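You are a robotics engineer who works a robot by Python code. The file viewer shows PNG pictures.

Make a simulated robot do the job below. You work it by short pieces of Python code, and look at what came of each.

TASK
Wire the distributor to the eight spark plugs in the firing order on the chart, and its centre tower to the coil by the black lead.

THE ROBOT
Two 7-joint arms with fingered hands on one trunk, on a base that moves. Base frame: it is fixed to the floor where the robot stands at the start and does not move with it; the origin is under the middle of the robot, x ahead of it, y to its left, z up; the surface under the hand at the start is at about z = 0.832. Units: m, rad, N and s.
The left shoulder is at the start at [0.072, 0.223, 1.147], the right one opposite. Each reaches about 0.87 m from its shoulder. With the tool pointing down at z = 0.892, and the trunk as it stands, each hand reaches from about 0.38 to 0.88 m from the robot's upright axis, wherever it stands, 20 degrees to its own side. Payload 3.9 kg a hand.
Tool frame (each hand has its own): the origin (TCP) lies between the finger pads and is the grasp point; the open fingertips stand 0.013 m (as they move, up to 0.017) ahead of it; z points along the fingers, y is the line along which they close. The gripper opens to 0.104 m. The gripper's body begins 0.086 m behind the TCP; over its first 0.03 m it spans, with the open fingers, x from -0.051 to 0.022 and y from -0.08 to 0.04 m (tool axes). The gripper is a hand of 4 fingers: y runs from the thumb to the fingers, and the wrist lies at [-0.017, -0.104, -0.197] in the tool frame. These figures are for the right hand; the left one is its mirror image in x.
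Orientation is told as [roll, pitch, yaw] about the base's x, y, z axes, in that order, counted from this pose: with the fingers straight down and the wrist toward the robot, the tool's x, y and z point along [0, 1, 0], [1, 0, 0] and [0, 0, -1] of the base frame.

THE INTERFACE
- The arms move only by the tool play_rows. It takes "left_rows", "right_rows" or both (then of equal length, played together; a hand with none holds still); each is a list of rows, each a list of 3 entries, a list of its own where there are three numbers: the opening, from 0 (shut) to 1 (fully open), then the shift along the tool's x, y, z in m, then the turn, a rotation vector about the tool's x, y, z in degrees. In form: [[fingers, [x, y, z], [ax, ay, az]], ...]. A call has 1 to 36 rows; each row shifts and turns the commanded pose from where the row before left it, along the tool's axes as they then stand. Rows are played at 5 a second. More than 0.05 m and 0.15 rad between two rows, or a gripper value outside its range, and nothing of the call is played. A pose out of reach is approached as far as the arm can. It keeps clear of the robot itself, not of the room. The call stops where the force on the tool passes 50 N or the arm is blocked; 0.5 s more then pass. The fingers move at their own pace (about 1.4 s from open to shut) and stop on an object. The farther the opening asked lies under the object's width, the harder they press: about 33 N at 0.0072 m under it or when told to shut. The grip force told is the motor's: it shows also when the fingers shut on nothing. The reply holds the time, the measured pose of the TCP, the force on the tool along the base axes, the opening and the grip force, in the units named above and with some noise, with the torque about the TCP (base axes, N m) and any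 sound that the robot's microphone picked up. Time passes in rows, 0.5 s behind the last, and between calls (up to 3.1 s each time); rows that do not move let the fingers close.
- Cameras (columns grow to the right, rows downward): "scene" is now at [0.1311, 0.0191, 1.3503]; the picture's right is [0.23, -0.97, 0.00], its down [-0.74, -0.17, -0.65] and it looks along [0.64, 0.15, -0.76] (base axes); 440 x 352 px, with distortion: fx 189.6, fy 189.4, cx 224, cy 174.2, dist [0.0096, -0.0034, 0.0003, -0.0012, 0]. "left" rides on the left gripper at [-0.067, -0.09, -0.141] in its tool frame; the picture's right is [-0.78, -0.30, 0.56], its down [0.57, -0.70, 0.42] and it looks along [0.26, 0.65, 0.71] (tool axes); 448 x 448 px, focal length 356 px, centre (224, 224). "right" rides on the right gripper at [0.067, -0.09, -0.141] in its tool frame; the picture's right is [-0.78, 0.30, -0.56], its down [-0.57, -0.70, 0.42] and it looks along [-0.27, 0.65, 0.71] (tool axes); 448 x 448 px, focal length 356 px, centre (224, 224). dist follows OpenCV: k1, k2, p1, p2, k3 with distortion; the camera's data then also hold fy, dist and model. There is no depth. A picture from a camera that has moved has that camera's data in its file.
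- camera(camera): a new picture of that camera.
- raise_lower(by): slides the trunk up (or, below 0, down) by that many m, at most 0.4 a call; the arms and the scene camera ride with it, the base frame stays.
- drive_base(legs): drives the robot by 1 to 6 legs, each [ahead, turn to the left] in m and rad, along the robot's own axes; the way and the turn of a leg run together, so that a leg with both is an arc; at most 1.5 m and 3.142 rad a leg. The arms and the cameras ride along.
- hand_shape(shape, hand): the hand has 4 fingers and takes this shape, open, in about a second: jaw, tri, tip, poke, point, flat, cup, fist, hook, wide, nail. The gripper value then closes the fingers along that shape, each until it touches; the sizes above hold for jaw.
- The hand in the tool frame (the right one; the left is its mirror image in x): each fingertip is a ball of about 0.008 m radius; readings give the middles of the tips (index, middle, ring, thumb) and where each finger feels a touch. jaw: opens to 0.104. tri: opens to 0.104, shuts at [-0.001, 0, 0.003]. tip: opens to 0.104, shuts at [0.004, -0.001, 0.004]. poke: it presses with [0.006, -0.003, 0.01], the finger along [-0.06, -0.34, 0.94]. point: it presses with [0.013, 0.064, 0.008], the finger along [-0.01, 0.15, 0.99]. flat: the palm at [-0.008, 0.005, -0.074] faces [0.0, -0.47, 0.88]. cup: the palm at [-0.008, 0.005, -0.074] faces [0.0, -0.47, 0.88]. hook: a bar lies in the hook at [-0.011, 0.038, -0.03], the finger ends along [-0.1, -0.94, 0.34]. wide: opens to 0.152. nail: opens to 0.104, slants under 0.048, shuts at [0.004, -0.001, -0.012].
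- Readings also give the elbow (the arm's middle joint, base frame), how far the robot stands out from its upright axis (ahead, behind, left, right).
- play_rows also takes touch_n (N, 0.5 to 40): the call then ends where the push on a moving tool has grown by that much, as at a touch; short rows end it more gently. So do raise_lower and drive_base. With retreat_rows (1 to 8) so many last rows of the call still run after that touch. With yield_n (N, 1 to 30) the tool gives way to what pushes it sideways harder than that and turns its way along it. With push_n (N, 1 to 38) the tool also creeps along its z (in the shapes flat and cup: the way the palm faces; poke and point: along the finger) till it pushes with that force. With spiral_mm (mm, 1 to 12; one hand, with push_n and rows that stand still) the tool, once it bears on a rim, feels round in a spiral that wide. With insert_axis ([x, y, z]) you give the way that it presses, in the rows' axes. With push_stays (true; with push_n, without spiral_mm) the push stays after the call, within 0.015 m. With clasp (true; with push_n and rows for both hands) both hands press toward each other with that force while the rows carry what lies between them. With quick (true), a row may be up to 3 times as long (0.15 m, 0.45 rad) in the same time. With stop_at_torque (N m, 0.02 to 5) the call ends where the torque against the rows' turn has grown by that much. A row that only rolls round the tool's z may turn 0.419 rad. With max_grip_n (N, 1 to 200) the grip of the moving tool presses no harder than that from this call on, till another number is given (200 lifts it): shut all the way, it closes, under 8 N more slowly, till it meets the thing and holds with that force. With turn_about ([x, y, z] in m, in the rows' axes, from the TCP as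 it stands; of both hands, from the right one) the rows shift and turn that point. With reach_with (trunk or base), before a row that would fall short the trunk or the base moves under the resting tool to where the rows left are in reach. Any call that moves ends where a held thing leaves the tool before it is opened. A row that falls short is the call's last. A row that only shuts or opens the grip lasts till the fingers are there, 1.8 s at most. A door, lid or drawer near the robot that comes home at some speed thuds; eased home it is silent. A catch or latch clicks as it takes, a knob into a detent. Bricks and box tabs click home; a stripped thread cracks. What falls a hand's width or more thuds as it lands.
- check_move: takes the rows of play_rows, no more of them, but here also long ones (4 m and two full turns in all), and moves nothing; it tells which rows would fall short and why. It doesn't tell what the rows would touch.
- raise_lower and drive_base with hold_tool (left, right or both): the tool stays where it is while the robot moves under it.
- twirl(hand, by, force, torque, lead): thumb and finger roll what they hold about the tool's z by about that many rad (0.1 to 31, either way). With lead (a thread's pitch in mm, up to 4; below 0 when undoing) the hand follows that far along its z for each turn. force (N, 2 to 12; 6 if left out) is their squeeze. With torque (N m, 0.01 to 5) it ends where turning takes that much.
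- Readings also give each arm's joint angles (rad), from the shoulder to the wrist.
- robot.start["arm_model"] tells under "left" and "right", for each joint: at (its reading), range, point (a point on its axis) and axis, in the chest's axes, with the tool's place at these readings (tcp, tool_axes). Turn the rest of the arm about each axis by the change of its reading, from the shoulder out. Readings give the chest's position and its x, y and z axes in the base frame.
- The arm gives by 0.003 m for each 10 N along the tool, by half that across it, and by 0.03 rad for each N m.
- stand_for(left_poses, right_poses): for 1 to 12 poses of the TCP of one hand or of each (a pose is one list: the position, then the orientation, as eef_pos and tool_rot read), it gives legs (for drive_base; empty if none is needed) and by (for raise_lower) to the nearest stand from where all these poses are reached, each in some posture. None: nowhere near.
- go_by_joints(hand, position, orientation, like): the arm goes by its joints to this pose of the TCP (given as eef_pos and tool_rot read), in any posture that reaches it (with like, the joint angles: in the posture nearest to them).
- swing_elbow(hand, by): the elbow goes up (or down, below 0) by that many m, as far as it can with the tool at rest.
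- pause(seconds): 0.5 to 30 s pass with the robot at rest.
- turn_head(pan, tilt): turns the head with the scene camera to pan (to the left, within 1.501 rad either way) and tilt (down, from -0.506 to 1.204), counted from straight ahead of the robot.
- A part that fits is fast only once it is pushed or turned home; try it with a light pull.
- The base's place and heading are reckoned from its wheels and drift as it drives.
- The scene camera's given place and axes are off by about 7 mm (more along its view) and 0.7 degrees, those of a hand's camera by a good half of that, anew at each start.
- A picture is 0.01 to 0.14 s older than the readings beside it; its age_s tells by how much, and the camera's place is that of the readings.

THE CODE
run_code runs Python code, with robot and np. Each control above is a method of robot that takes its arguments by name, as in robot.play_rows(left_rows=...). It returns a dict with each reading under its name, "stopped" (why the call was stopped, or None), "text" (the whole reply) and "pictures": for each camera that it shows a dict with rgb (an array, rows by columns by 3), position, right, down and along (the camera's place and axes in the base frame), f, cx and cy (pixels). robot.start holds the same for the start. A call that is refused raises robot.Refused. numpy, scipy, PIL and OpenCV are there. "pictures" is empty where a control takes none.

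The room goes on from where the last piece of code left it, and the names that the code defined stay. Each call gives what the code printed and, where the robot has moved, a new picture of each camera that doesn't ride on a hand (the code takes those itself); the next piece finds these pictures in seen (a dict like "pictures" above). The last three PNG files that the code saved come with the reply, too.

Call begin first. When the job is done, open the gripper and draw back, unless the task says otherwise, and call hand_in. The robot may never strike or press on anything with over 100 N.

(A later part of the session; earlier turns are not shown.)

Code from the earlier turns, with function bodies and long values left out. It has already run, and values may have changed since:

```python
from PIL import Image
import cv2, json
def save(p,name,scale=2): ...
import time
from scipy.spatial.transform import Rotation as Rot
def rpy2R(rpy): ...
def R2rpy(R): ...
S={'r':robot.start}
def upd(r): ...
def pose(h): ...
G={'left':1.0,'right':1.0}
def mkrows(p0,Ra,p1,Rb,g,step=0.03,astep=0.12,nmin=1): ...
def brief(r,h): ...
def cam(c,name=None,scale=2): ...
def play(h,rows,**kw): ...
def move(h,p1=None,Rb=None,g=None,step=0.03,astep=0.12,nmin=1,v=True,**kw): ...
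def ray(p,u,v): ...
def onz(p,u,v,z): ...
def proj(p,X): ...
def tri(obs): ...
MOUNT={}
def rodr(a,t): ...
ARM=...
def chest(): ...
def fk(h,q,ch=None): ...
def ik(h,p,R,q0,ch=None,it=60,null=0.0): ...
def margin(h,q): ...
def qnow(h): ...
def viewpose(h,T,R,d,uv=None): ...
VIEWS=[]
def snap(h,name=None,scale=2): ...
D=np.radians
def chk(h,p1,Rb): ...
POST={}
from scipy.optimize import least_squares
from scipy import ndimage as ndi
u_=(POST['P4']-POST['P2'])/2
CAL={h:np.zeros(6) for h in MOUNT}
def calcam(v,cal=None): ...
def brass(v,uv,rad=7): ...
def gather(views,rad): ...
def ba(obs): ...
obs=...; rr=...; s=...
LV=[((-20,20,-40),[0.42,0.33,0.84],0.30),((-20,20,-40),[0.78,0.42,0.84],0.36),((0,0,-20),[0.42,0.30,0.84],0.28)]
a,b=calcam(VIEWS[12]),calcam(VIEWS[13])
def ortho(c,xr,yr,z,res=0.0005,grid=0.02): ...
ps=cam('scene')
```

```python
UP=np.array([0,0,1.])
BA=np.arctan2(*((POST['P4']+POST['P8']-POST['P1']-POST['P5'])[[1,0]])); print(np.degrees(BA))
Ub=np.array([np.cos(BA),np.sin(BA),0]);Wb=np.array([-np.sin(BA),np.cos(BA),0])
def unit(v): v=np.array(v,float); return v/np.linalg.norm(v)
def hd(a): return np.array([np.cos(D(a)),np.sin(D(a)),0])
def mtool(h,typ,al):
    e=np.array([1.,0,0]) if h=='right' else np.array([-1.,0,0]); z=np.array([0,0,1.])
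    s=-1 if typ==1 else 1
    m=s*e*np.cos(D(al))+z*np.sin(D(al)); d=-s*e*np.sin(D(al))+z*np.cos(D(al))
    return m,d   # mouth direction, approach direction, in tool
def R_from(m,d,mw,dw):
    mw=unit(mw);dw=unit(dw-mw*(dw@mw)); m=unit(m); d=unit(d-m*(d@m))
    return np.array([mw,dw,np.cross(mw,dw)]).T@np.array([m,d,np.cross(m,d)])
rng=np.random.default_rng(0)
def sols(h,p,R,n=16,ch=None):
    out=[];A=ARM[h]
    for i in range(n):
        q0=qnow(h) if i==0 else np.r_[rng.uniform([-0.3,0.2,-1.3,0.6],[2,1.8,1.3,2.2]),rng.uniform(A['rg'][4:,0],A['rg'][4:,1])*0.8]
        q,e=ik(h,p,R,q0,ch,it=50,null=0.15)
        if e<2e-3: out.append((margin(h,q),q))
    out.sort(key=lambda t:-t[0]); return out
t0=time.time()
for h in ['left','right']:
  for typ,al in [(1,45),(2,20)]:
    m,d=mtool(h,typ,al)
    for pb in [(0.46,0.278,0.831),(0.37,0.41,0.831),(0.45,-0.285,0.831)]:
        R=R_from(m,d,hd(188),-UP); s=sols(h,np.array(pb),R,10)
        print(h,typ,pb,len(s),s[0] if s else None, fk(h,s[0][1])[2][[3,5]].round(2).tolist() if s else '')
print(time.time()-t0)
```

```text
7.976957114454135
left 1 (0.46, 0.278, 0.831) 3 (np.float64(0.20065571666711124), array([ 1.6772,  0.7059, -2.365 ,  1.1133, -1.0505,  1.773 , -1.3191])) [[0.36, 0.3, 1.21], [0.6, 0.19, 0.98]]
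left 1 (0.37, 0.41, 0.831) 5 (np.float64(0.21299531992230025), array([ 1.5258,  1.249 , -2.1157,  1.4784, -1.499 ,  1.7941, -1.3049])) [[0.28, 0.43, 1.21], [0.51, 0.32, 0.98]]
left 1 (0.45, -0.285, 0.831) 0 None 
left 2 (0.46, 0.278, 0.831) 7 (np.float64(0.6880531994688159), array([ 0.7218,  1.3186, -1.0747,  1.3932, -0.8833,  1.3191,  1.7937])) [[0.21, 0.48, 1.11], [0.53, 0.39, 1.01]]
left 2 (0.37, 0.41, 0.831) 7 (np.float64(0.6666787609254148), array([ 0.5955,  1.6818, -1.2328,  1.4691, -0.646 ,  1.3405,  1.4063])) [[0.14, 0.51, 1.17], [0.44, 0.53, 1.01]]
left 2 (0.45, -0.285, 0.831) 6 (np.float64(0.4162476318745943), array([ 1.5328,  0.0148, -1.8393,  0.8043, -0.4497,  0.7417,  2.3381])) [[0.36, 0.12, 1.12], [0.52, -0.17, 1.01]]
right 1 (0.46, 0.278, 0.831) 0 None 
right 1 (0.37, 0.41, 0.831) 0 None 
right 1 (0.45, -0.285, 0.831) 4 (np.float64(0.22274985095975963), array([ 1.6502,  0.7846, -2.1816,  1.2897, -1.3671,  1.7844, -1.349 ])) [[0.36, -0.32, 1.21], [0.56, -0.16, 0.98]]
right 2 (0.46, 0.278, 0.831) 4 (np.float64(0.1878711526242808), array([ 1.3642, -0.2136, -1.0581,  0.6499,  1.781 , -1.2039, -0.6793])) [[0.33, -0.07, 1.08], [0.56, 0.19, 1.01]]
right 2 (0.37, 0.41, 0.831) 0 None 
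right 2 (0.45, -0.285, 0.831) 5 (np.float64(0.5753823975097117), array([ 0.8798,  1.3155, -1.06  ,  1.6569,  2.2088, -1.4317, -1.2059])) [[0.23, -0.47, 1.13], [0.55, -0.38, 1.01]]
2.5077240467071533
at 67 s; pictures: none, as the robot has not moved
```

```python
def grip(h,g,n=2,**kw):
    G[h]=g; r=play(h,[[g,[0,0,0],[0,0,0]]]*n,**kw); return r
move('left',[0.45,0.28,1.02])
for g in [0.4,0.3,0.25,0.2,0.17,0.12,0.08,0.3]:
    r=grip('left',g,3); t=np.array(r['left_fingertips']); print(g,r['left_grip_width'],t[0],t[3],np.linalg.norm(t[0]-t[3]).round(4))
m,d=mtool('left',2,25)
R=R_from(m,d,hd(188),-UP); print(R2rpy(R)); print(chk('left',[0.46,0.278,0.95],R)[:300])
```

```text
left t 67.4 {'eef_pos': [0.3731, 0.3709, 0.9274], 'tool_rot': [-0.006, 0.0, -0.356], 'force': [-0.2, 0.0, 0.9], 'ft_torque': [-0.01, 0.01, 0.0], 'grip_width': 0.0514, 'finger_force': 0.1} STOP: None
0.4 0.0428 [-0.0091  0.0267  0.0039] [ 0.0001 -0.0304  0.0024] 0.0579
0.3 0.0275 [-0.009   0.0229  0.004 ] [-0.0006 -0.0247  0.0036] 0.0483
0.25 0.0246 [-0.0092  0.0206  0.0039] [-0.0004 -0.0217  0.0023] 0.0432
0.2 0.0193 [-0.008   0.0144  0.0034] [ 0.0003 -0.0165  0.0022] 0.032
0.17 0.0163 [-0.0081  0.0162  0.0038] [-0.0004 -0.0178  0.0022] 0.0349
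0.12 0.0117 [-0.0084  0.0106  0.0033] [ 0.     -0.0114  0.0019] 0.0236
0.08 0.0069 [-0.0083  0.0105  0.0036] [ 0.0001 -0.0129  0.0027] 0.0249
0.3 0.0294 [-0.0087  0.0226  0.0053] [-0.0003 -0.0251  0.0035] 0.0485
[-0.4363  0.     -1.4312]
every row is in reach
left fingertips at the last pose, as now bent (base frame): [[0.453, 0.254, 0.951], [0.489, 0.284, 0.989], [0.509, 0.291, 0.988], [0.456, 0.301, 0.949]]
at 76 s; pictures: scene
```

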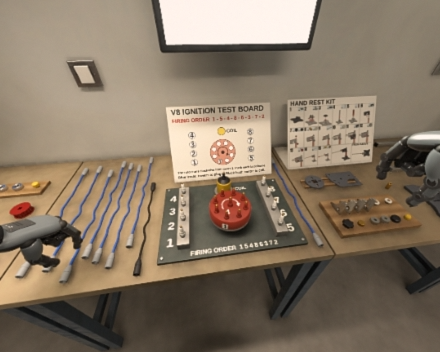

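```python
print(pose('left'))
p0,Ra=pose('left'); rows=mkrows(p0,Ra,np.array([0.45,0.28,1.02]),Ra,0.3); print(rows)
print(robot.check_move(left_rows=rows)['text'])
r=play('left',rows); print(r['text'])
```

```text
(array([0.3731, 0.3708, 0.9274]), array([[ 0.3485,  0.9373, -0.0021],
       [ 0.9373, -0.3485, -0.0056],
       [-0.006 ,  0.    , -1.    ]]))
[[0.3, [-0.009809908978704096, 0.01728742948547914, -0.015374750977304553], [0.0, 0.0, 0.0]], [0.3, [-0.009809908978704096, 0.01728742948547914, -0.015374750977304553], [0.0, 0.0, 0.0]], [0.3, [-0.009809908978704096, 0.01728742948547914, -0.015374750977304553], [0.0, 0.0, 0.0]], [0.3, [-0.009809908978704096, 0.01728742948547914, -0.015374750977304553], [0.0, 0.0, 0.0]], [0.3, [-0.009809908978704096, 0.01728742948547914, -0.015374750977304553], [0.0, 0.0, 0.0]], [0.3, [-0.009809908978704096, 0.01728742948547914, -0.015374750977304553], [0.0, 0.0, 0.0]]]
left hand would fall short: row 1, 3 (row 1: joint 2, 4 at its end (1 is at the shoulder); short by 0.009 m and 0.0 rad; another posture of the arm reaches the last pose; with reach_with the robot looks for a place from which the rows are in reach)
left fingertips at the last pose, as now bent (base frame): [[0.468, 0.263, 1.017], [0.451, 0.291, 1.068], [0.454, 0.31, 1.076], [0.428, 0.288, 1.019]]
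t: 76.7
left_eef_pos: [0.3838, 0.3606, 0.9388]
left_tool_rot: [-0.012, 0.0, -0.355]
left_force: [-0.9, -1.0, 1.0]
left_ft_torque: [0.0, 0.0, 0.0]
left_grip_width: 0.0294
left_finger_force: 0.1
left_shape: tip
left_fingertips: [[-0.0087, 0.0226, 0.0053], [0.0118, -0.003, -0.0463], [0.0294, -0.0069, -0.054], [-0.0003, -0.0251, 0.0035]]
left_joint angles: [0.344, 2.564, -0.707, 2.51, 2.609, -0.175, -0.504]
left_elbow: [0.0398, 0.3995, 1.3791]
left hand out of reach, approached as far as the arm can: row 1 (row 1: joint 2, 4 at its end (1 is at the shoulder); short by 0.009 m and 0.0 rad)
right_eef_pos: [0.3993, -0.331, 1.1209]
right_tool_rot: [0.005, -0.002, 0.0]
right_force: [0.5, -0.1, -0.7]
right_ft_torque: [0.02, 0.0, 0.0]
right_grip_width: 0.0503
right_finger_force: 0.1
right_shape: tip
right_fingertips: [[0.0101, 0.0335, 0.0038], [-0.0113, -0.0039, -0.0462], [-0.0303, -0.0064, -0.0541], [-0.0003, -0.0336, 0.0033]]
right_joint angles: [1.15, 2.482, -0.96, 2.244, -1.038, 0.934, -2.951]
right_elbow: [-0.041, -0.4359, 1.307]
left joints allow a turn about the tool's z of: [3.491, 0.0]
trunk travel left (down, up): [-0.6, 0.34]
robot x, y, heading: [-0.0001, -0.0029, -0.004]
stands out: [0.455, 0.235, 0.472, 0.51]
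chest position: [0.0003, -0.001, 1.1476]
chest axes: [[1.0, 0.0, -0.0003], [0.0, 1.0, 0.0005], [0.0003, -0.0005, 1.0]]
head pan, tilt: [0.002, 0.7]
at 77 s; pictures: scene
```

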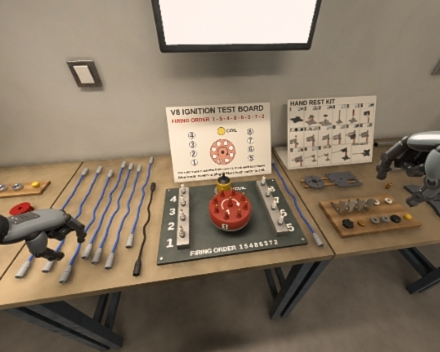

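```python
STD=('t:','left_','right_','trunk travel','robot x','stands out','chest ','head pan','left joints allow','right joints allow')
def extra(r): return [l for l in r['text'].split('\n') if not l.startswith(STD)]
class Halt(Exception): pass
def play(h,rows,**kw):
    r=robot.play_rows(**{h+'_rows':rows},**kw); upd(r)
    ex=extra(r)
    if ex: print('  !',ex)
    r['short']=any('out of reach' in l for l in ex)
    return r
def move(h,p1=None,Rb=None,g=None,step=0.03,astep=0.12,nmin=1,v=True,ok=False,**kw):
    p0,Ra=pose(h)
    if p1 is None: p1=p0
    if Rb is None: Rb=Ra
    if g is None: g=G[h]
    G[h]=g
    rows=mkrows(p0,Ra,np.array(p1,float),Rb,g,step,astep,nmin)
    while rows:
        r=play(h,rows[:36],**kw); rows=rows[36:]
        if r['stopped'] or r['short']: break
    if v: brief(r,h)
    if not ok and (r['short'] or (r['stopped'] and 'touch_n' not in kw)): raise Halt(str(r['stopped'])+str(extra(r)))
    return r
def brief(r,h):
    print(h[0].upper(),'p',r[h+'_eef_pos'],'rot',r[h+'_tool_rot'],'F',r[h+'_force'],'w',r[h+'_grip_width'],r[h+'_finger_force'],'q',np.round(r[h+'_joint angles'],2).tolist(),r['stopped'] or '')
Rl=rpy2R(D((-10,15,-50)))
print(chk('left',[0.48,0.34,1.0],Rl)[:200])
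move('left',[0.48,0.34,1.0],Rl)
m,d=mtool('left',2,25); R=R_from(m,d,hd(188),-UP)
s=sols('left',np.array([0.46,0.278,0.93]),R,20)
for x in s[::2]: print(x, fk('left',x[1])[2][3])
```

```text
every row is in reach
left fingertips at the last pose, as now bent (base frame): [[0.485, 0.318, 0.991], [0.499, 0.346, 1.043], [0.513, 0.361, 1.048], [0.464, 0.358, 1.003]]
L p [0.479, 0.34, 0.9988] rot [-0.176, 0.258, -0.882] F [0.3, -0.7, -0.5] w 0.0294 0.1 q [0.52, 1.6, -0.31, 1.94, 1.97, -1.4, -0.28] 
(np.float64(0.6297931813596542), array([ 1.287 ,  1.476 , -1.655 ,  1.4734, -0.5711,  1.3773,  1.8063])) [0.2217 0.4743 1.1983]
(np.float64(0.41084930139115117), array([ 0.6904,  1.3004, -0.7669,  1.3989, -0.9533,  1.5963,  2.0184])) [0.2098 0.4784 1.1064]
(np.float64(0.3956109934632337), array([ 0.6104,  1.2837, -0.4778,  1.7229,  2.1588, -1.6115, -0.7527])) [0.2014 0.4811 1.1007]
(np.float64(0.314888049037104), array([ 0.532 ,  1.1884, -0.3363,  1.7266,  2.0699, -1.6922, -0.7052])) [0.2007 0.4742 1.0725]
(np.float64(0.1089914755023611), array([2.0103, 0.0776, 2.4566, 1.7489, 1.259 , 1.8287, 0.631 ])) [0.3571 0.1405 1.2591]
(np.float64(0.09892578463902035), array([2.0171, 0.0875, 2.4667, 1.7479, 1.2497, 1.8187, 0.6344])) [0.3567 0.1424 1.2617]
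at 79 s; pictures: scene
```

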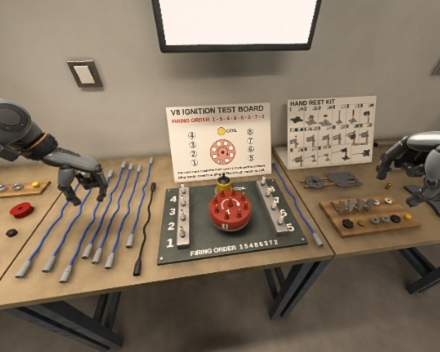

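```python
def mir(h,v):
    v=np.array(v,float).copy()
    if h=='left': v[...,0]*=-1
    return v
PC={h:mir(h,[0.0042,-0.001,0.003]) for h in MOUNT}
YC={h:unit(mir(h,[0.008,0.034,0.0015])) for h in MOUNT}
def gframe(h,typ,al):
    m,d=mtool(h,typ,al); y=YC[h]; m=unit(m-y*(m@y)); d=d-y*(d@y); d=unit(d-m*(d@m)); return m,d
def gpose(h,typ,al,Pg,mw,dw):
    m,d=gframe(h,typ,al); R=R_from(m,d,mw,dw); return np.array(Pg)-R@PC[h],R
def chain(pts,rs,n=3):
    out=[]
    for i in range(len(pts)-1):
        for t in np.arange(n)/n: out.append(np.r_[np.array(pts[i])*(1-t)+np.array(pts[i+1])*t,rs[i]*(1-t)+rs[i+1]*t])
    out.append(np.r_[pts[-1],rs[-1]]);return out
def handsph(h,op=0.0):
    s=chain([(0.0085,0.017+op,0.004),(0.009,0.026+op,-0.014),(0.01,0.035+op*.7,-0.04),(0.011,0.022,-0.085)],[0.008,0.009,0.0105,0.013])
    s+=chain([(0,-0.018-op,0.002),(0,-0.028-op,-0.02),(0,-0.042-op*.7,-0.055),(0,-0.05,-0.10)],[0.008,0.010,0.014,0.024])
    s+=chain([(-0.011,-0.005,-0.046),(-0.011,0.012,-0.038),(-0.011,0.032,-0.045),(-0.011,0.022,-0.085)],[0.008,0.009,0.0105,0.013])
    s+=chain([(-0.03,-0.006,-0.054),(-0.032,0.011,-0.045),(-0.035,0.031,-0.05),(-0.036,0.02,-0.088)],[0.008,0.009,0.0105,0.013])
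    for x in (-0.031,0.002):
        s+=chain([(x,0.012,-0.1),(x*.7-0.005,-0.055,-0.145)],[0.02,0.026],4)
    s+=chain([(-0.017,-0.07,-0.15),(-0.017,-0.104,-0.197)],[0.034,0.045],2)
    s+=chain([(0.01,-0.09,-0.165),(0.07,-0.097,-0.149)],[0.012,0.022],3)
    s=np.array(s); s[:,:3]=mir(h,s[:,:3]); return s
def overlay(c,h,name,op=0.0,scale=2,pts=()):
    im=cv2.resize(c['rgb'],None,fx=scale,fy=scale,interpolation=cv2.INTER_CUBIC); p,R=pose(h)
    for s in handsph(h,op):
        X=p+R@s[:3]; z=(X-c['position'])@c['along']
        if z>0.03:
            uv=proj(c,X)*scale; cv2.circle(im,(int(uv[0]),int(uv[1])),int(s[3]*c['f']/z*scale),(0,255,0),1)
    Image.fromarray(im).save(name)
mouth,back=np.array([0.4393,0.2755,0.831]),np.array([0.4816,0.282,0.831]); mw=unit(mouth-back); Pg=mouth-mw*0.022
p,R=gpose('left',2,25,Pg,mw,-UP)
# which wrist posture serves pick and a mouth-down pose over the board?
for q0 in ([0.69,1.3,-0.77,1.4,-0.95,1.6,2.0],[0.61,1.28,-0.48,1.72,2.16,-1.61,-0.75]):
    q,e=ik('left',p,R,q0,null=0.15); print('pick',q,e)
    for az in (0,-30,-60,-90):
        p2,R2=gpose('left',2,25,POST['T4']+[0,0,0.02],-UP,hd(az)); q2=q
        for t in np.linspace(0.1,1,10):
            Rt=R@Rot.from_rotvec(t*Rot.from_matrix(R.T@R2).as_rotvec()).as_matrix()
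            q2,e=ik('left',p+(p2-p)*t+UP*0.08*np.sin(np.pi*t),Rt,q2,it=20,null=0.15)
        print('  ',az,q2,round(e,4),fk('left',q2)[2][[3,5]].round(2).tolist())
```

```text
pick [ 0.6621  1.3214 -1.0052  1.3896 -0.8982  1.2633  2.0343] 1.340308200270838e-05
   0 [ 0.2866  0.5119 -0.3824  2.042  -2.5059  0.6622  2.0508] 0.0001 [[0.18, 0.35, 0.91], [0.4, 0.11, 1.04]]
   -30 [ 0.5603  0.904  -0.762   1.7662 -0.9553  0.4768  0.8285] 0.0 [[0.23, 0.42, 1.0], [0.48, 0.18, 1.04]]
   -60 [ 0.7922  0.7851 -0.8552  1.3388 -0.6477  1.1501  0.4501] 0.0 [[0.29, 0.38, 1.02], [0.58, 0.21, 1.04]]
   -90 [ 1.2114  0.5157 -1.3128  0.636  -0.3669  1.834   0.0954] 0.0001 [[0.36, 0.28, 1.08], [0.69, 0.18, 1.04]]
pick [ 0.4501  1.2215 -0.5202  1.7183  1.9694 -1.3724 -0.6725] 1.533415109261054e-05
   0 [ 0.398   0.6992 -0.835   2.1552 -0.0564 -0.6121 -0.2763] 0.0 [[0.2, 0.38, 0.94], [0.4, 0.11, 1.04]]
   -30 [ 0.4043  0.735  -0.4849  2.1048  1.4451 -0.6646 -1.603 ] 0.0 [[0.21, 0.4, 0.96], [0.48, 0.18, 1.04]]
   -60 [ 0.5886  0.4677 -0.2346  1.6393  1.896  -1.4068 -2.1374] 0.0 [[0.26, 0.33, 0.95], [0.58, 0.21, 1.04]]
   -90 [ 1.0317  0.3847 -0.3862  0.9258  2.1278 -1.9414 -2.5121] 0.0001 [[0.35, 0.27, 1.04], [0.69, 0.18, 1.04]]
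at 79 s; pictures: none, as the robot has not moved
```

```python
move('left',p+UP*0.12,R,g=0.3)
move('left',p+UP*0.05,R); upd(robot.pause(seconds=0.7))
vl=snap('left','l.png')
Rr=rpy2R(D((0,-10,70))); 
for rpy in [(0,0,40),(-10,-20,50),(0,-25,30),(0,0,80)]:
    Rr=rpy2R(D(rpy)); pr_=viewpose('right',p+UP*0.08,Rr,0.45,(130,170)); s=sols('right',pr_,Rr,10)
    print(rpy,pr_,s[:1],chk('right',pr_,Rr)[:120])
```

```text
L p [0.4676, 0.2798, 0.9529] rot [-0.437, 0.064, -1.191] F [0.6, -0.9, -0.1] w 0.0294 0.1 q [0.54, 1.34, -0.37, 1.8, 2.12, -1.52, -0.51] 
L p [0.4668, 0.279, 0.8821] rot [-0.436, 0.053, -1.189] F [-0.5, -0.3, 0.4] w 0.0294 0.0 q [0.45, 1.27, -0.42, 1.78, 2.02, -1.44, -0.6] 
(0, 0, 40) [0.3625 0.0913 1.1135] [(np.float64(0.47150973370503246), array([ 1.5978,  0.765 , -0.8704,  2.0418, -1.7467,  1.5027, -2.2141]))] every row is in reach
right fingertips at the last pose, as now bent (base frame): [[0.383, 0.12, 1.107], [0.368, 0.081,
(-10, -20, 50) [0.3302 0.0532 1.0426] [] right hand would fall short: row 3, 4, 5, 6 (row 3: joint 4 at its end (1 is at the shoulder); short by 0.027 m and 0.07
(0, -25, 30) [0.2738 0.079  1.0099] [] right hand would fall short: row 3, 4, 5, 6, 7, 8, 9 (row 3: joint 4 at its end (1 is at the shoulder); short by 0.051 m
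(0, 0, 80) [0.5078 0.0688 1.1135] [(np.float64(0.6714039070056788), array([ 1.7429,  0.9281, -1.209 ,  1.8419,  1.9844, -1.0376, -0.0919]))] right hand would fall short: row 7, 8, 9, 10 (row 7: joint 7 at its end (1 is at the shoulder); short by 0.031 m and 0.1
at 83 s; pictures: scene, l.png
```

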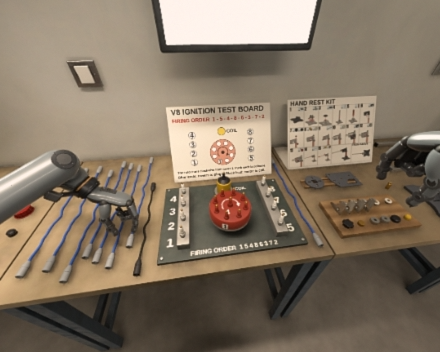

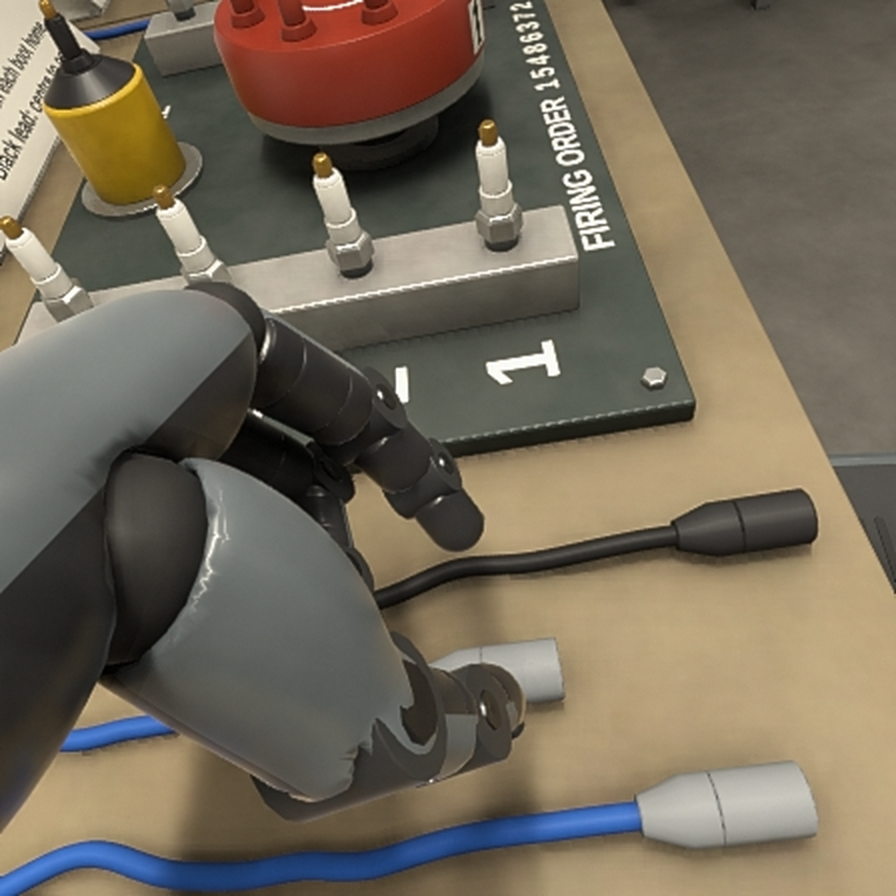

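```python
def gbj(h,p,R,like):
    r=robot.go_by_joints(hand=h,position=[float(x) for x in p],orientation=[float(x) for x in R2rpy(R)],like=[float(x) for x in like]); upd(r)
    ex=extra(r)
    if ex: print('  !',ex)
    brief(r,h); return r
Rr=rpy2R(D((0,0,70)))
q,e=ik('right',np.array([0.45,-0.25,1.15]),Rr,[1.2,1.2,-0.8,1.84,1.98,-1.04,-0.09],null=0.15); print(q,e)
gbj('right',[0.45,-0.25,1.15],Rr,q)
Rr=rpy2R(D((15,-5,95))); pr_=viewpose('right',p+UP*0.09,Rr,0.42,(130,170)); t=chk('right',pr_,Rr); print(pr_,t[:200])
if t.startswith('every'): move('right',pr_,Rr); upd(robot.pause(seconds=0.7))
vr=snap('right'); overlay(calcam(vr),'left','r.png',op=0.006)
overlay(calcam(vl),'left','l.png',op=0.006)
```

```text
[ 0.9126  1.8122 -0.3689  2.0561  2.3957 -1.3239 -0.5232] 4.242620515664061e-05
R p [0.4504, -0.2498, 1.1503] rot [0.0, -0.002, 1.219] F [0.1, 0.5, -0.4] w 0.0502 0.1 q [0.88, 1.81, -0.33, 2.06, 2.39, -1.32, -0.52] 
[0.6032 0.0972 1.0583] every row is in reach
right fingertips at the last pose, as now bent (base frame): [[0.588, 0.129, 1.059], [0.625, 0.092, 1.098], [0.646, 0.09, 1.101], [0.604, 0.064, 1.051]]
R p [0.6029, 0.0946, 1.0579] rot [0.26, -0.087, 1.66] F [-0.1, -0.6, -1.0] w 0.0502 0.1 q [1.52, 0.29, -0.78, 0.83, 1.9, -1.56, -0.72]
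at 92 s; pictures: scene, r.png, l.png
```

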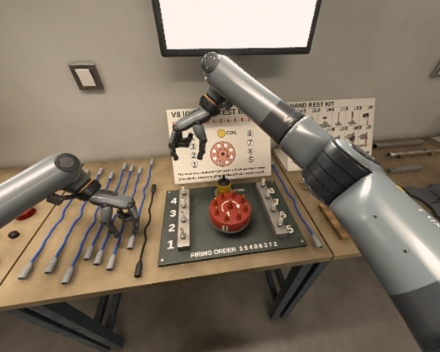

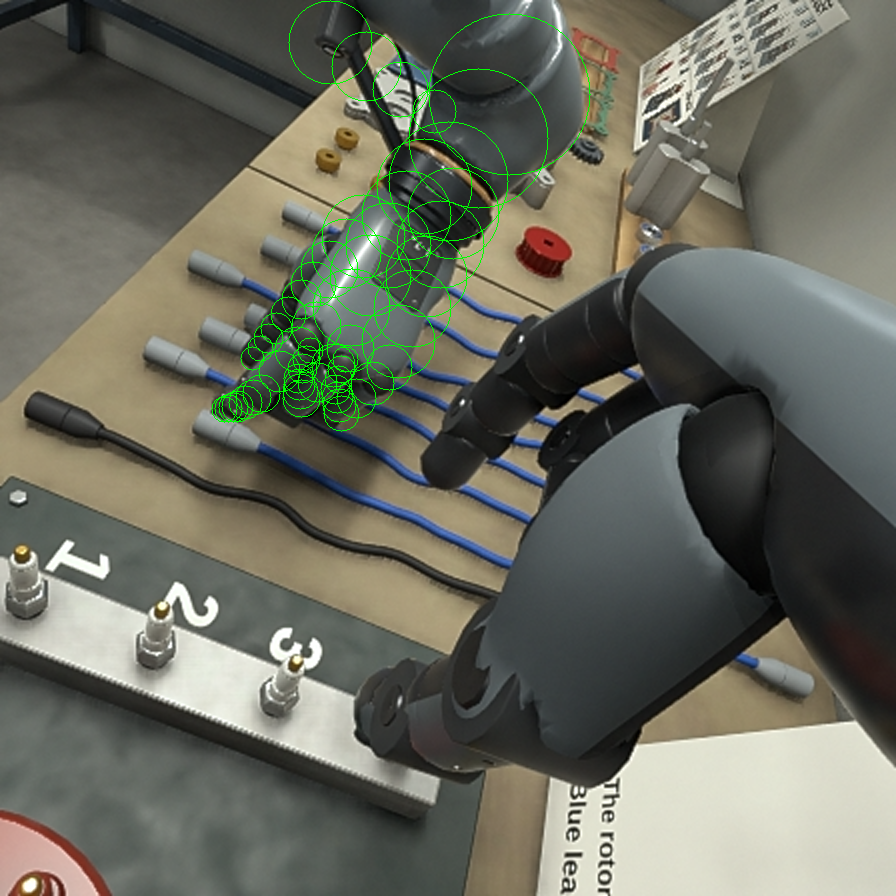

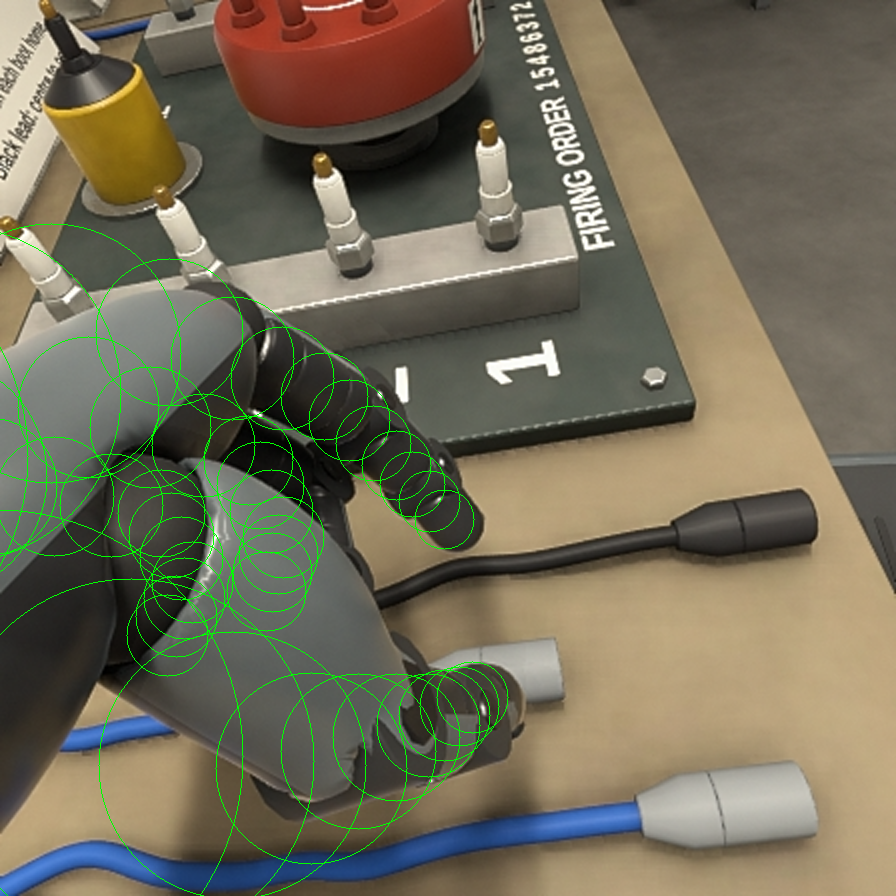

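```python
def bootpts(M,a):
    a=unit(a); e1=unit(np.cross(a,[0.3,0.5,0.8]));e2=np.cross(a,e1);th=np.linspace(0,2*np.pi,40)
    return [np.array([M-a*s+r*(np.cos(t)*e1+np.sin(t)*e2) for t in th]) for s,r in ((0,0.009),(0.0235,0.009),(0.030,0.009),(0.043,0.0048))]
def projn(c,X):
    X=np.asarray(X)-c['position'];z=X@c['along'];x=X@c['right']/z;y=X@c['down']/z
    if 'dist' in c:
        k1,k2,p1,p2,k3=c['dist']; r2=x*x+y*y; f=1+k1*r2+k2*r2*r2
        x,y=x*f+2*p1*x*y+p2*(r2+2*x*x),y*f+p1*(r2+2*y*y)+2*p2*x*y
    return np.stack([c['cx']+c['f']*x,c['cy']+c.get('fy',c['f'])*y],-1)
def crop(c,X,half=60,scale=5,boots=(),pts=(),ticks=True):
    uv=proj(c,X) if len(X)==3 else np.array(X); u0,v0=int(uv[0])-half,int(uv[1])-half
    im=cv2.warpAffine(c['rgb'],np.array([[scale,0,scale*(0.5-u0)-0.5],[0,scale,scale*(0.5-v0)-0.5]],float),(2*half*scale,2*half*scale),flags=cv2.INTER_CUBIC)
    T=lambda q:((q-[u0,v0])*scale-0.5)
    for M,a in boots:
        rings=[T(projn(c,r_)) for r_ in bootpts(M,a)]
        hull=cv2.convexHull(np.vstack(rings).astype('f4'))
        cv2.polylines(im,[(hull*16).astype('i4')],True,(0,255,0),1,cv2.LINE_AA,4)
        cv2.polylines(im,[(rings[0]*16).astype('i4')],True,(0,255,0),1,cv2.LINE_AA,4)
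    for X_ in pts:
        q=T(proj(c,X_)); cv2.drawMarker(im,(int(round(q[0])),int(round(q[1]))),(255,0,255),cv2.MARKER_CROSS,10,1)
    if ticks:
        for k in range((u0//20+1)*20,u0+2*half,20): cv2.line(im,((k-u0)*scale,0),((k-u0)*scale,6),(255,255,0),1);cv2.putText(im,str(k),((k-u0)*scale-10,18),0,0.35,(255,255,0),1)
        for k in range((v0//20+1)*20,v0+2*half,20): cv2.line(im,(0,(k-v0)*scale),(6,(k-v0)*scale),(255,255,0),1);cv2.putText(im,str(k),(8,(k-v0)*scale+4),0,0.35,(255,255,0),1)
    return im
def out(name,*ims): 
    H=max(i.shape[0] for i in ims); Image.fromarray(np.hstack([np.pad(i,((0,H-i.shape[0]),(0,4),(0,0))) for i in ims])).save(name)
move('left',p+UP*0.015,R)
r=move('left',p-UP*0.008,R,step=0.002,touch_n=3); print(r['text'][:520])
vl=snap('left');vr=snap('right')
pl,Rl=pose('left'); tips=[pl+Rl@t for t in np.array(S['r']['left_fingertips'])[[0,3]]]; print(tips)
out('c.png',crop(calcam(vl),Pg,70,4,[(mouth,mw)],tips),crop(calcam(vr),Pg,56,5,[(mouth,mw)],tips))
```

```text
L p [0.4651, 0.2805, 0.8478] rot [-0.439, 0.065, -1.19] F [0.1, 0.4, 0.4] w 0.0294 0.0 q [0.43, 1.22, -0.47, 1.74, 1.96, -1.41, -0.64] 
  ! ["stopped in row 10 (left hand): the force on the tool changed by as much as was asked; the commanded pose now lies on the row's line, as far along as the tool got"]
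L p [0.4653, 0.2812, 0.8321] rot [-0.44, 0.066, -1.191] F [-0.5, -1.3, -0.1] w 0.03 0.0 q [0.43, 1.2, -0.48, 1.72, 1.94, -1.4, -0.66] stopped in row 10 (left hand): the force on the tool changed by as much as was asked; the commanded pose now lies on the row's line, as far along as the tool got
t: 95.7
left_eef_pos: [0.4653, 0.2812, 0.8321]
left_tool_rot: [-0.44, 0.066, -1.191]
left_force: [-0.5, -1.3, -0.1]
left_ft_torque: [0.02, 0.01, 0.0]
left_grip_width: 0.03
left_finger_force: 0.0
left_shape: tip
left_fingertips: [[-0.0087, 0.0221, 0.0048], [0.0118, -0.003, -0.0463], [0.0294, -0.0069, -0.054], [-0.0003, -0.0251, 0.0035]]
left_touch: [-, -, -, [0.006, -0.0256, 0.0128]]
left_joint angles: [0.429, 1.196, -0.485, 1.721, 1.936, -1.395, -0.656]
left_elbow: [0.1853, 0.478, 1.0597]
right_eef_pos: [0.6017, 0.
[array([0.4643, 0.2571, 0.83  ]), array([0.4543, 0.304 , 0.8307])]
at 96 s; pictures: scene, c.png
```

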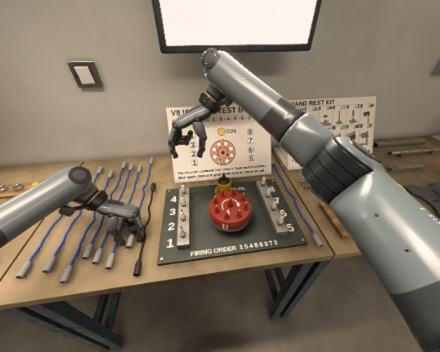

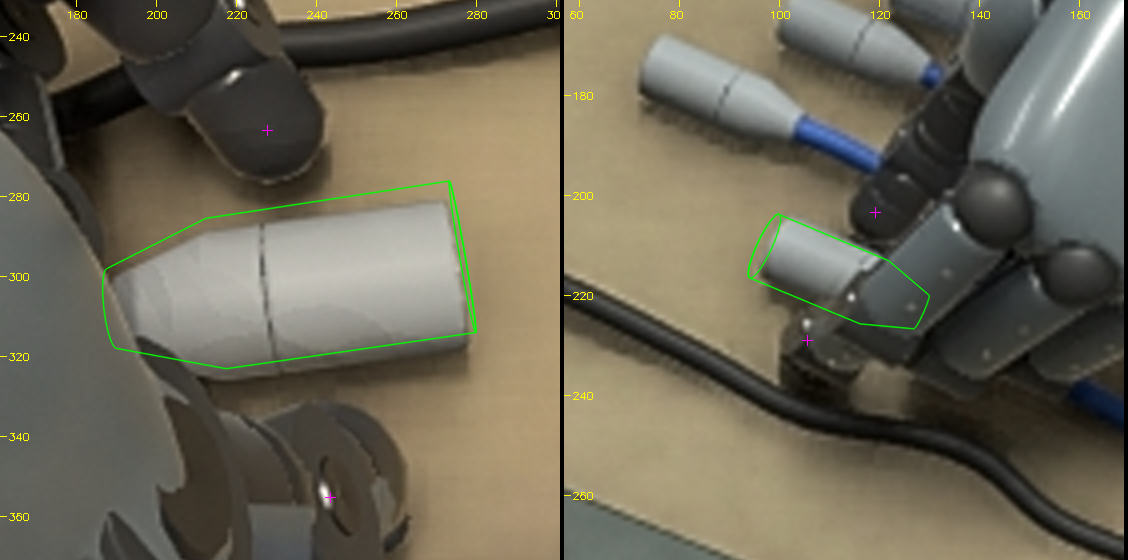

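```python
ZT=0.820; ZB=0.829
r=grip('left',0.0,3,max_grip_n=25); brief(r,'left'); print(r['left_fingertips'],r.get('left_touch'))
v1=snap('left')
pl,Rl=pose('left')
r=move('left',pl+UP*0.03,Rl,step=0.008); print(r['left_fingertips'],r.get('left_touch'))
vl=snap('left');vr=snap('right')
pl,Rl=pose('left'); m,d=gframe('left',2,25); Pq=pl+Rl@PC['left']; nb=[(Pq+Rl@m*0.022,Rl@m)]
out('c.png',crop(calcam(v1),Pg,70,3,[(mouth-UP*.002,mw)]),crop(calcam(vl),Pq,70,3,nb),crop(calcam(vr),Pq,52,4,nb))
```

```text
L p [0.4662, 0.2807, 0.8333] rot [-0.432, 0.057, -1.187] F [-0.8, -0.3, 1.9] w 0.0064 25.0 q [0.42, 1.2, -0.48, 1.73, 1.94, -1.39, -0.66] 
[[-0.0084, 0.0104, 0.0053], [0.0118, -0.003, -0.0463], [0.0294, -0.0069, -0.054], [-0.0003, -0.0186, 0.0037]] [[-0.006, 0.0054, 0.0062], None, None, [0.0027, -0.0149, 0.0079]]
  ! ['stopped in row 4 (left hand): the held thing left the tool; the commanded pose is now the measured one']
L p [0.4657, 0.2796, 0.8551] rot [-0.432, 0.056, -1.188] F [0.1, 0.6, -0.4] w 0.0002 9.3 q [0.43, 1.23, -0.44, 1.75, 1.97, -1.41, -0.64] stopped in row 4 (left hand): the held thing left the tool; the commanded pose is now the measured one
Traceback (most recent call last):
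  File "code23", line 6, in <module>
    r=move('left',pl+UP*0.03,Rl,step=0.008); print(r['left_fingertips'],r.get('left_touch'))
  File "code18", line 22, in move
    if not ok and (r['short'] or (r['stopped'] and 'touch_n' not in kw)): raise Halt(str(r['stopped'])+str(extra(r)))
                                                                          ^^^^^^^^^^^^^^^^^^^^^^^^^^^^^^^^^^^^^^^^^^^
Halt: stopped in row 4 (left hand): the held thing left the tool; the commanded pose is now the measured one['stopped in row 4 (left hand): the held thing left the tool; the commanded pose is now the measured one']
at 99 s; pictures: scene
```

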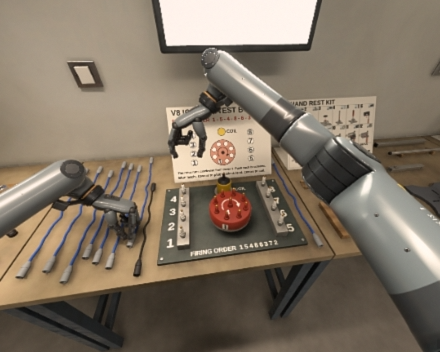

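```python
vl=snap('left');vr=snap('right')
print(S['r']['left_fingertips'])
out('c.png',crop(calcam(v1),Pg,70,3,[(mouth-UP*.002,mw)]),crop(calcam(vl),Pg,70,3,[(mouth-UP*.002,mw)]),crop(calcam(vr),Pg,52,4,[(mouth-UP*.002,mw)]))
```

```text
[[-0.0068, 0.0037, 0.0041], [0.0118, -0.003, -0.0463], [0.0294, -0.0069, -0.054], [0.0008, -0.0085, 0.0033]]
at 99 s; pictures: c.png
```

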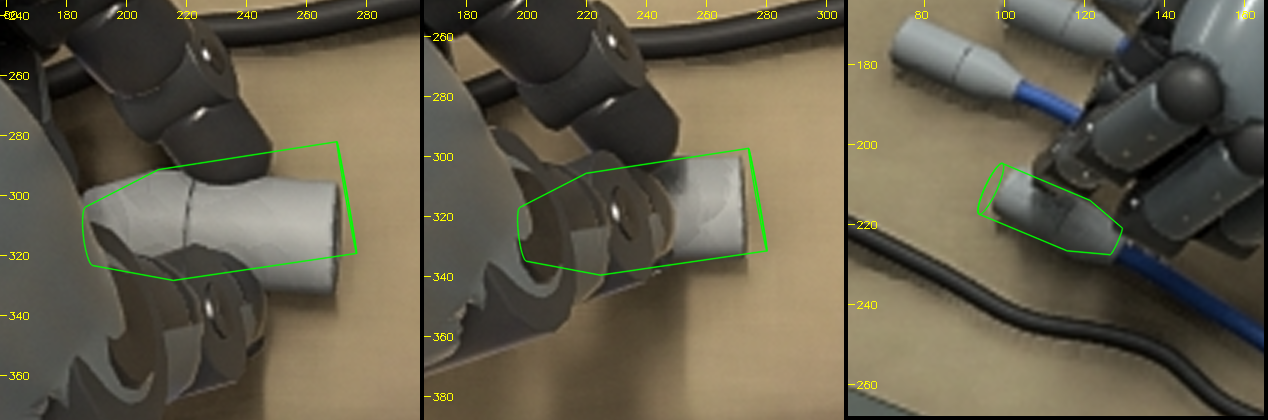

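```python
grip('left',0.3,2)
pl,Rl=pose('left'); move('left',pl+UP*0.12,Rl)
C0=POST['C']*[1,1,0]
def bf(X): X=np.asarray(X)-C0; return np.stack([X@Ub,X@Wb,X[...,2]],-1)
def wf(u,w,z): return C0+u*Ub+w*Wb+z*UP
def armsph(h,q,ch=None):
    _,_,pts,_=fk(h,q,ch)
    return np.array(chain([pts[2],pts[3],pts[4],pts[5]],[0.06,0.06,0.055,0.045],4))
def allsph(h,p,R,q=None,op=0.0):
    s=handsph(h,op).copy(); s[:,:3]=s[:,:3]@R.T+p
    return s if q is None else np.vstack([s,armsph(h,q)])
def boxd(B,lo,hi):
    d=np.maximum(np.array(lo)-B,B-np.array(hi)); return np.linalg.norm(np.maximum(d,0),axis=1)+np.minimum(d.max(1),0)
def cyld(X,c,r,z0,z1):
    d=np.stack([np.linalg.norm(X[:,:2]-np.array(c)[:2],axis=1)-r,np.maximum(z0-X[:,2],X[:,2]-z1)],1); return np.linalg.norm(np.maximum(d,0),axis=1)+np.minimum(d.max(1),0)
DONE=set()
def envd(s,skip=()):
    X=s[:,:3];B=bf(X);o={}
    o['table']=boxd(B,(-0.17,-2,0.76),(0.46,2,ZT)); o['board']=boxd(B,(-0.125,-0.225,0.8),(0.185,0.225,0.833))
    o['wall']=0.445-B[:,0]; o['monitor']=boxd(B,(0.36,-0.5,1.26),(0.5,0.35,1.8))
    t=np.clip(B[:,2],0.82,1.115); du=(0.20+(t-0.82)*0.3)-B[:,0]
    o['chart']=boxd(np.stack([-du*0.95,B[:,1],B[:,2]],1),(0,-0.22,0.8),(0.12,0.22,1.115))
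    o['chart2']=boxd(B,(0.24,-0.75,0.8),(0.45,-0.29,1.07))
    o['kit']=boxd(B,(-0.12,-0.7,0.8),(0.16,-0.33,0.87)); o['kitL']=boxd(B,(-0.15,0.66,0.8),(0.45,1.3,0.87)); o['kitL2']=boxd(B,(0.15,0.80,0.8),(0.45,1.3,0.98))
    for sgn in (1,-1): o['bar%d'%sgn]=boxd(B,(-0.082,sgn*0.15-0.017,0.8),(0.152,sgn*0.15+0.017,0.862))
    o['cap']=cyld(X,POST['C'],0.068,0.8,0.915); o['coil']=cyld(X,POST['K'],0.026,0.8,0.905)
    for k,Q in POST.items():
        if k in skip: continue
        o[k]=cyld(X,Q,0.0055,0.83,Q[2]+0.004)
        if k[0]=='P': o[k]=np.minimum(o[k],cyld(X,Q,0.0095,0.83,Q[2]-0.025))
        if k in DONE: o[k]=np.minimum(cyld(X,Q,0.009,Q[2]-0.02,Q[2]+0.02),cyld(X,Q,0.004,Q[2],Q[2]+0.05))
    r={k:(v-s[:,3]).min() for k,v in o.items()}; k=min(r,key=r.get); return r[k],k
def ssd(a,b): return (np.linalg.norm(a[:,None,:3]-b[None,:,:3],axis=2)-a[:,None,3]-b[None,:,3]).min()
def other(h): return 'left' if h=='right' else 'right'
def cursph(h): return allsph(h,*pose(h),qnow(h),0.01)
def track(h,p1,Rb,start=None,n=8):
    p0,Ra,q=start if start else (*pose(h),qnow(h)); rv=Rot.from_matrix(Ra.T@Rb).as_rotvec(); o=[]
    for t in np.linspace(0,1,n+1)[1:]:
        pt=p0+(np.array(p1)-p0)*t;Rt=Ra@rodr(unit(rv+1e-9),t*np.linalg.norm(rv)); q,e=ik(h,pt,Rt,q,it=16,null=0.1); o.append((pt,Rt,q,e))
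    return o
def assess(h,p1,Rb,start=None,n=8,skip=(),osph=None):
    tr=track(h,p1,Rb,start,n); os_=cursph(other(h)) if osph is None else osph
    ss=[allsph(h,a,b,q,0.004) for a,b,q,e in tr]
    ev=min(envd(s,skip) for s in ss)
    return dict(err=round(max(t[3] for t in tr),4),mg=round(min(margin(h,t[2]) for t in tr),2),env=(round(ev[0],3),ev[1]),oth=round(min(ssd(s,os_) for s in ss),3),q=tr[-1][2])
# inspection: left hand with its ring side up, right camera from above
move('right',[0.52,-0.12,1.12],rpy2R(D((15,10,70))))
m,d=mtool('left',2,0); 
for az in (-20,-45):
  Rl=R_from(m,d,unit([0.4,0.2,-1]),hd(az)); pl=np.array([0.50,0.12,1.04]); A=assess('left',pl,Rl); print(az,A)
  for roll in range(0,360,30):
    mp,mR=MOUNT['right']; dd=unit([(110-224)/356.5,(170-224)/356.5,1]); a_=Rl@m
    Rr=R_from(mR@dd,np.array([0,1.,0]),a_,hd(roll)); pr_=pl-a_*0.24-Rr@mp
    B=assess('right',pr_,Rr,osph=allsph('left',pl,Rl,A['q']))
    if B['err']<0.003: print('  ',roll,pr_,B)
```

```text
L p [0.4661, 0.2802, 0.9754] rot [-0.43, 0.056, -1.189] F [-0.4, 0.2, 0.5] w 0.0287 0.1 q [0.53, 1.34, -0.3, 1.82, 2.13, -1.56, -0.48] 
R p [0.5216, -0.1205, 1.1209] rot [0.259, 0.175, 1.223] F [-0.3, 0.5, 0.1] w 0.0502 0.1 q [1.28, 1.08, -0.68, 1.74, 2.0, -1.61, -0.08] 
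-20 {'err': np.float64(0.0051), 'mg': np.float64(0.04), 'env': (np.float64(0.083), 'P1'), 'oth': np.float64(0.196), 'q': array([-0.1904,  0.9794,  0.0037,  2.4701,  1.9412, -0.4493, -2.8271])}
   0 [0.4591 0.0296 1.0905] {'err': np.float64(0.0), 'mg': np.float64(0.36), 'env': (np.float64(0.137), 'T2'), 'oth': np.float64(0.068), 'q': array([ 1.7424,  0.9772, -1.2074,  2.1499,  1.6078, -1.4538,  1.5757])}
   30 [0.5004 0.0314 1.1074] {'err': np.float64(0.0), 'mg': np.float64(0.46), 'env': (np.float64(0.149), 'C'), 'oth': np.float64(0.075), 'q': array([ 1.8052,  0.8679, -1.2465,  1.9534,  1.5873, -1.4513,  0.9376])}
   60 [0.5325 0.056  1.1252] {'err': np.float64(0.0), 'mg': np.float64(0.44), 'env': (np.float64(0.157), 'C'), 'oth': np.float64(0.079), 'q': array([ 1.8684,  0.7215, -1.2699,  1.7728,  1.5673, -1.4363,  0.3582])}
   90 [0.5457 0.0925 1.1378] {'err': np.float64(0.0), 'mg': np.float64(0.42), 'env': (np.float64(0.161), 'C'), 'oth': np.float64(0.072), 'q': array([ 1.916 ,  0.5943, -1.2754,  1.664 ,  1.5535, -1.4163, -0.1287])}
   120 [0.5406 0.13   1.1432] {'err': np.float64(0.0), 'mg': np.float64(0.41), 'env': (np.float64(0.161), 'C'), 'oth': np.float64(0.067), 'q': array([ 1.9464,  0.5099, -1.2719,  1.6415,  1.5451, -1.396 , -0.5429])}
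   150 [0.5194 0.1622 1.1412] {'err': np.float64(0.0), 'mg': np.float64(0.41), 'env': (np.float64(0.161), 'C'), 'oth': np.float64(0.057), 'q': array([ 1.9598,  0.4725, -1.265 ,  1.7033,  1.54  , -1.3771, -0.9286])}
   180 [0.4843 0.1821 1.1311] {'err': np.float64(0.0), 'mg': np.float64(0.4), 'env': (np.float64(0.159), 'C'), 'oth': np.float64(0.043), 'q': array([ 1.9518,  0.4872, -1.2563,  1.8455,  1.5375, -1.3626, -1.3316])}
   210 [0.443  0.1803 1.1142] {'err': np.float64(0.0), 'mg': np.float64(0.38), 'env': (np.float64(0.156), 'T1'), 'oth': np.float64(0.024), 'q': array([ 1.9147,  0.5606, -1.2441,  2.041 ,  1.5402, -1.3593, -1.7878])}
   300 [0.4028 0.0817 1.0784] {'err': np.float64(0.0001), 'mg': np.float64(0.14), 'env': (np.float64(0.14), 'T1'), 'oth': np.float64(0.018), 'q': array([ 1.7118,  0.937 , -1.1639,  2.3598,  1.5988, -1.4325,  2.8255])}
   330 [0.4239 0.0495 1.0804] {'err': np.float64(0.0), 'mg': np.float64(0.22), 'env': (np.float64(0.136), 'T1'), 'oth': np.float64(0.042), 'q': array([ 1.7085,  1.0012, -1.1753,  2.2957,  1.6151, -1.4437,  2.2137])}
-45 {'err': np.float64(0.0), 'mg': np.float64(0.17), 'env': (np.float64(0.091), 'P1'), 'oth': np.float64(0.202), 'q': array([ 0.075 ,  0.5834,  0.1722,  2.2316,  1.9172, -1.3189, -2.7574])}
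   0 [0.4591 0.0296 1.0905] {'err': np.float64(0.0), 'mg': np.float64(0.36), 'env': (np.float64(0.137), 'T2'), 'oth': np.float64(0.073), 'q': array([ 1.7424,  0.9772, -1.2074,  2.1499,  1.6078, -1.4538,  1.5757])}
   30 [0.5004 0.0314 1.1074] {'err': np.float64(0.0), 'mg': np.float64(0.46), 'env': (np.float64(0.149), 'C'), 'oth': np.float64(0.079), 'q': array([ 1.8052,  0.8679, -1.2465,  1.9534,  1.5873, -1.4513,  0.9376])}
   60 [0.5325 0.056  1.1252] {'err': np.float64(0.0), 'mg': np.float64(0.44), 'env': (np.float64(0.157), 'C'), 'oth': np.float64(0.073), 'q': array([ 1.8684,  0.7215, -1.2699,  1.7728,  1.5673, -1.4363,  0.3582])}
   90 [0.5457 0.0925 1.1378] {'err': np.float64(0.0), 'mg': np.float64(0.42), 'env': (np.float64(0.161), 'C'), 'oth': np.float64(0.067), 'q': array([ 1.916 ,  0.5943, -1.2754,  1.664 ,  1.5535, -1.4163, -0.1287])}
   120 [0.5406 0.13   1.1432] {'err': np.float64(0.0), 'mg': np.float64(0.41), 'env': (np.float64(0.161), 'C'), 'oth': np.float64(0.063), 'q': array([ 1.9464,  0.5099, -1.2719,  1.6415,  1.5451, -1.396 , -0.5429])}
   150 [0.5194 0.1622 1.1412] {'err': np.float64(0.0), 'mg': np.float64(0.41), 'env': (np.float64(0.161), 'C'), 'oth': np.float64(0.052), 'q': array([ 1.9598,  0.4725, -1.265 ,  1.7033,  1.54  , -1.3771, -0.9286])}
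   180 [0.4843 0.1821 1.1311] {'err': np.float64(0.0), 'mg': np.float64(0.4), 'env': (np.float64(0.159), 'C'), 'oth': np.float64(0.033), 'q': array([ 1.9518,  0.4872, -1.2563,  1.8455,  1.5375, -1.3626, -1.3316])}
   210 [0.443  0.1803 1.1142] {'err': np.float64(0.0), 'mg': np.float64(0.38), 'env': (np.float64(0.156), 'T1'), 'oth': np.float64(0.019), 'q': array([ 1.9147,  0.5606, -1.2441,  2.041 ,  1.5402, -1.3593, -1.7878])}
   300 [0.4028 0.0817 1.0784] {'err': np.float64(0.0001), 'mg': np.float64(0.14), 'env': (np.float64(0.14), 'T1'), 'oth': np.float64(0.038), 'q': array([ 1.7118,  0.937 , -1.1639,  2.3598,  1.5988, -1.4325,  2.8255])}
   330 [0.4239 0.0495 1.0804] {'err': np.float64(0.0), 'mg': np.float64(0.22), 'env': (np.float64(0.136), 'T1'), 'oth': np.float64(0.063), 'q': array([ 1.7085,  1.0012, -1.1753,  2.2957,  1.6151, -1.4437,  2.2137])}
at 104 s; pictures: scene
```

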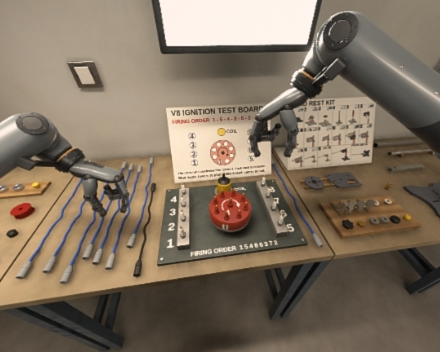

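```python
np.set_printoptions(legacy='1.25')
Rl=R_from(m,d,unit([0.4,0.2,-1]),hd(-45)); pl=np.array([0.53,0.12,1.04]); a_=Rl@m
move('left',pl,Rl)
Rr=R_from(mR@dd,np.array([0,1.,0]),a_,hd(50)); pr_=pl-a_*0.23-Rr@mp
print(assess('right',pr_,Rr)); move('right',pr_,Rr)
ims=[]
def toolgrid(im,c,h,X,half,scale,x=0.0):
    uv=proj(c,X);u0,v0=int(uv[0])-half,int(uv[1])-half;p,R=pose(h);ov=im.copy()
    T=lambda P_:tuple(((proj(c,p+R@np.array(P_))-[u0,v0])*scale).astype(int).tolist())
    for y in np.arange(-0.05,0.051,0.01): cv2.line(ov,T((x,y,-0.07)),T((x,y,0.02)),(255,0,0) if abs(y)>1e-6 else (0,255,0),1)
    for z in np.arange(-0.07,0.021,0.01): cv2.line(ov,T((x,-0.05,z)),T((x,0.05,z)),(255,0,0) if abs(z)>1e-6 else (0,255,0),1)
    return cv2.addWeighted(im,0.65,ov,0.35,0)
for sh in ['tri','tip','nail']:
    upd(robot.hand_shape(shape=sh,hand='left')); grip('left',0.3,2); r=grip('left',0.17,4,max_grip_n=200); print(sh,r['left_fingertips'],r['left_grip_width'])
    c=calcam(snap('right')); p_,R_=pose('left'); X=p_+R_@[0,0,-0.025]
    tips=[p_+R_@t for t in np.array(r['left_fingertips'])]
    im=crop(c,X,85,5,pts=tips,ticks=False); im=(255*(im/255.)**0.6).astype('u1'); out(sh+'.png',toolgrid(im,c,'left',X,85,5))
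```

```text
L p [0.5295, 0.1191, 1.0392] rot [1.699, 0.404, -2.353] F [-0.3, 0.5, -0.1] w 0.0287 0.0 q [0.16, 0.75, 0.07, 2.13, 2.02, -1.18, -2.82] 
{'err': 0.0, 'mg': 0.44, 'env': (0.15, 'C'), 'oth': 0.069, 'q': array([ 1.8211,  0.7201, -1.2789,  1.7089,  1.5412, -1.4232,  0.4636])}
R p [0.5556, 0.0475, 1.1091] rot [-0.267, 0.282, 0.823] F [-0.8, 0.1, -0.6] w 0.0502 0.0 q [1.64, 0.64, -1.07, 1.71, 1.38, -1.59, 0.45] 
tri [[-0.0081, 0.0164, 0.0036], [0.0116, 0.0149, 0.0049], [0.0294, -0.0069, -0.054], [-0.0002, -0.0178, 0.0031]] 0.0166
tip [[-0.0082, 0.0161, 0.0049], [0.0116, -0.0029, -0.0461], [0.0294, -0.0069, -0.054], [-0.0003, -0.0178, 0.0031]] 0.0166
nail [[-0.0088, 0.0151, -0.0119], [0.0116, -0.0029, -0.0461], [0.0294, -0.0069, -0.054], [0.0002, -0.0171, -0.0134]] 0.0164
at 124 s; pictures: scene, tri.png, tip.png, nail.png
```

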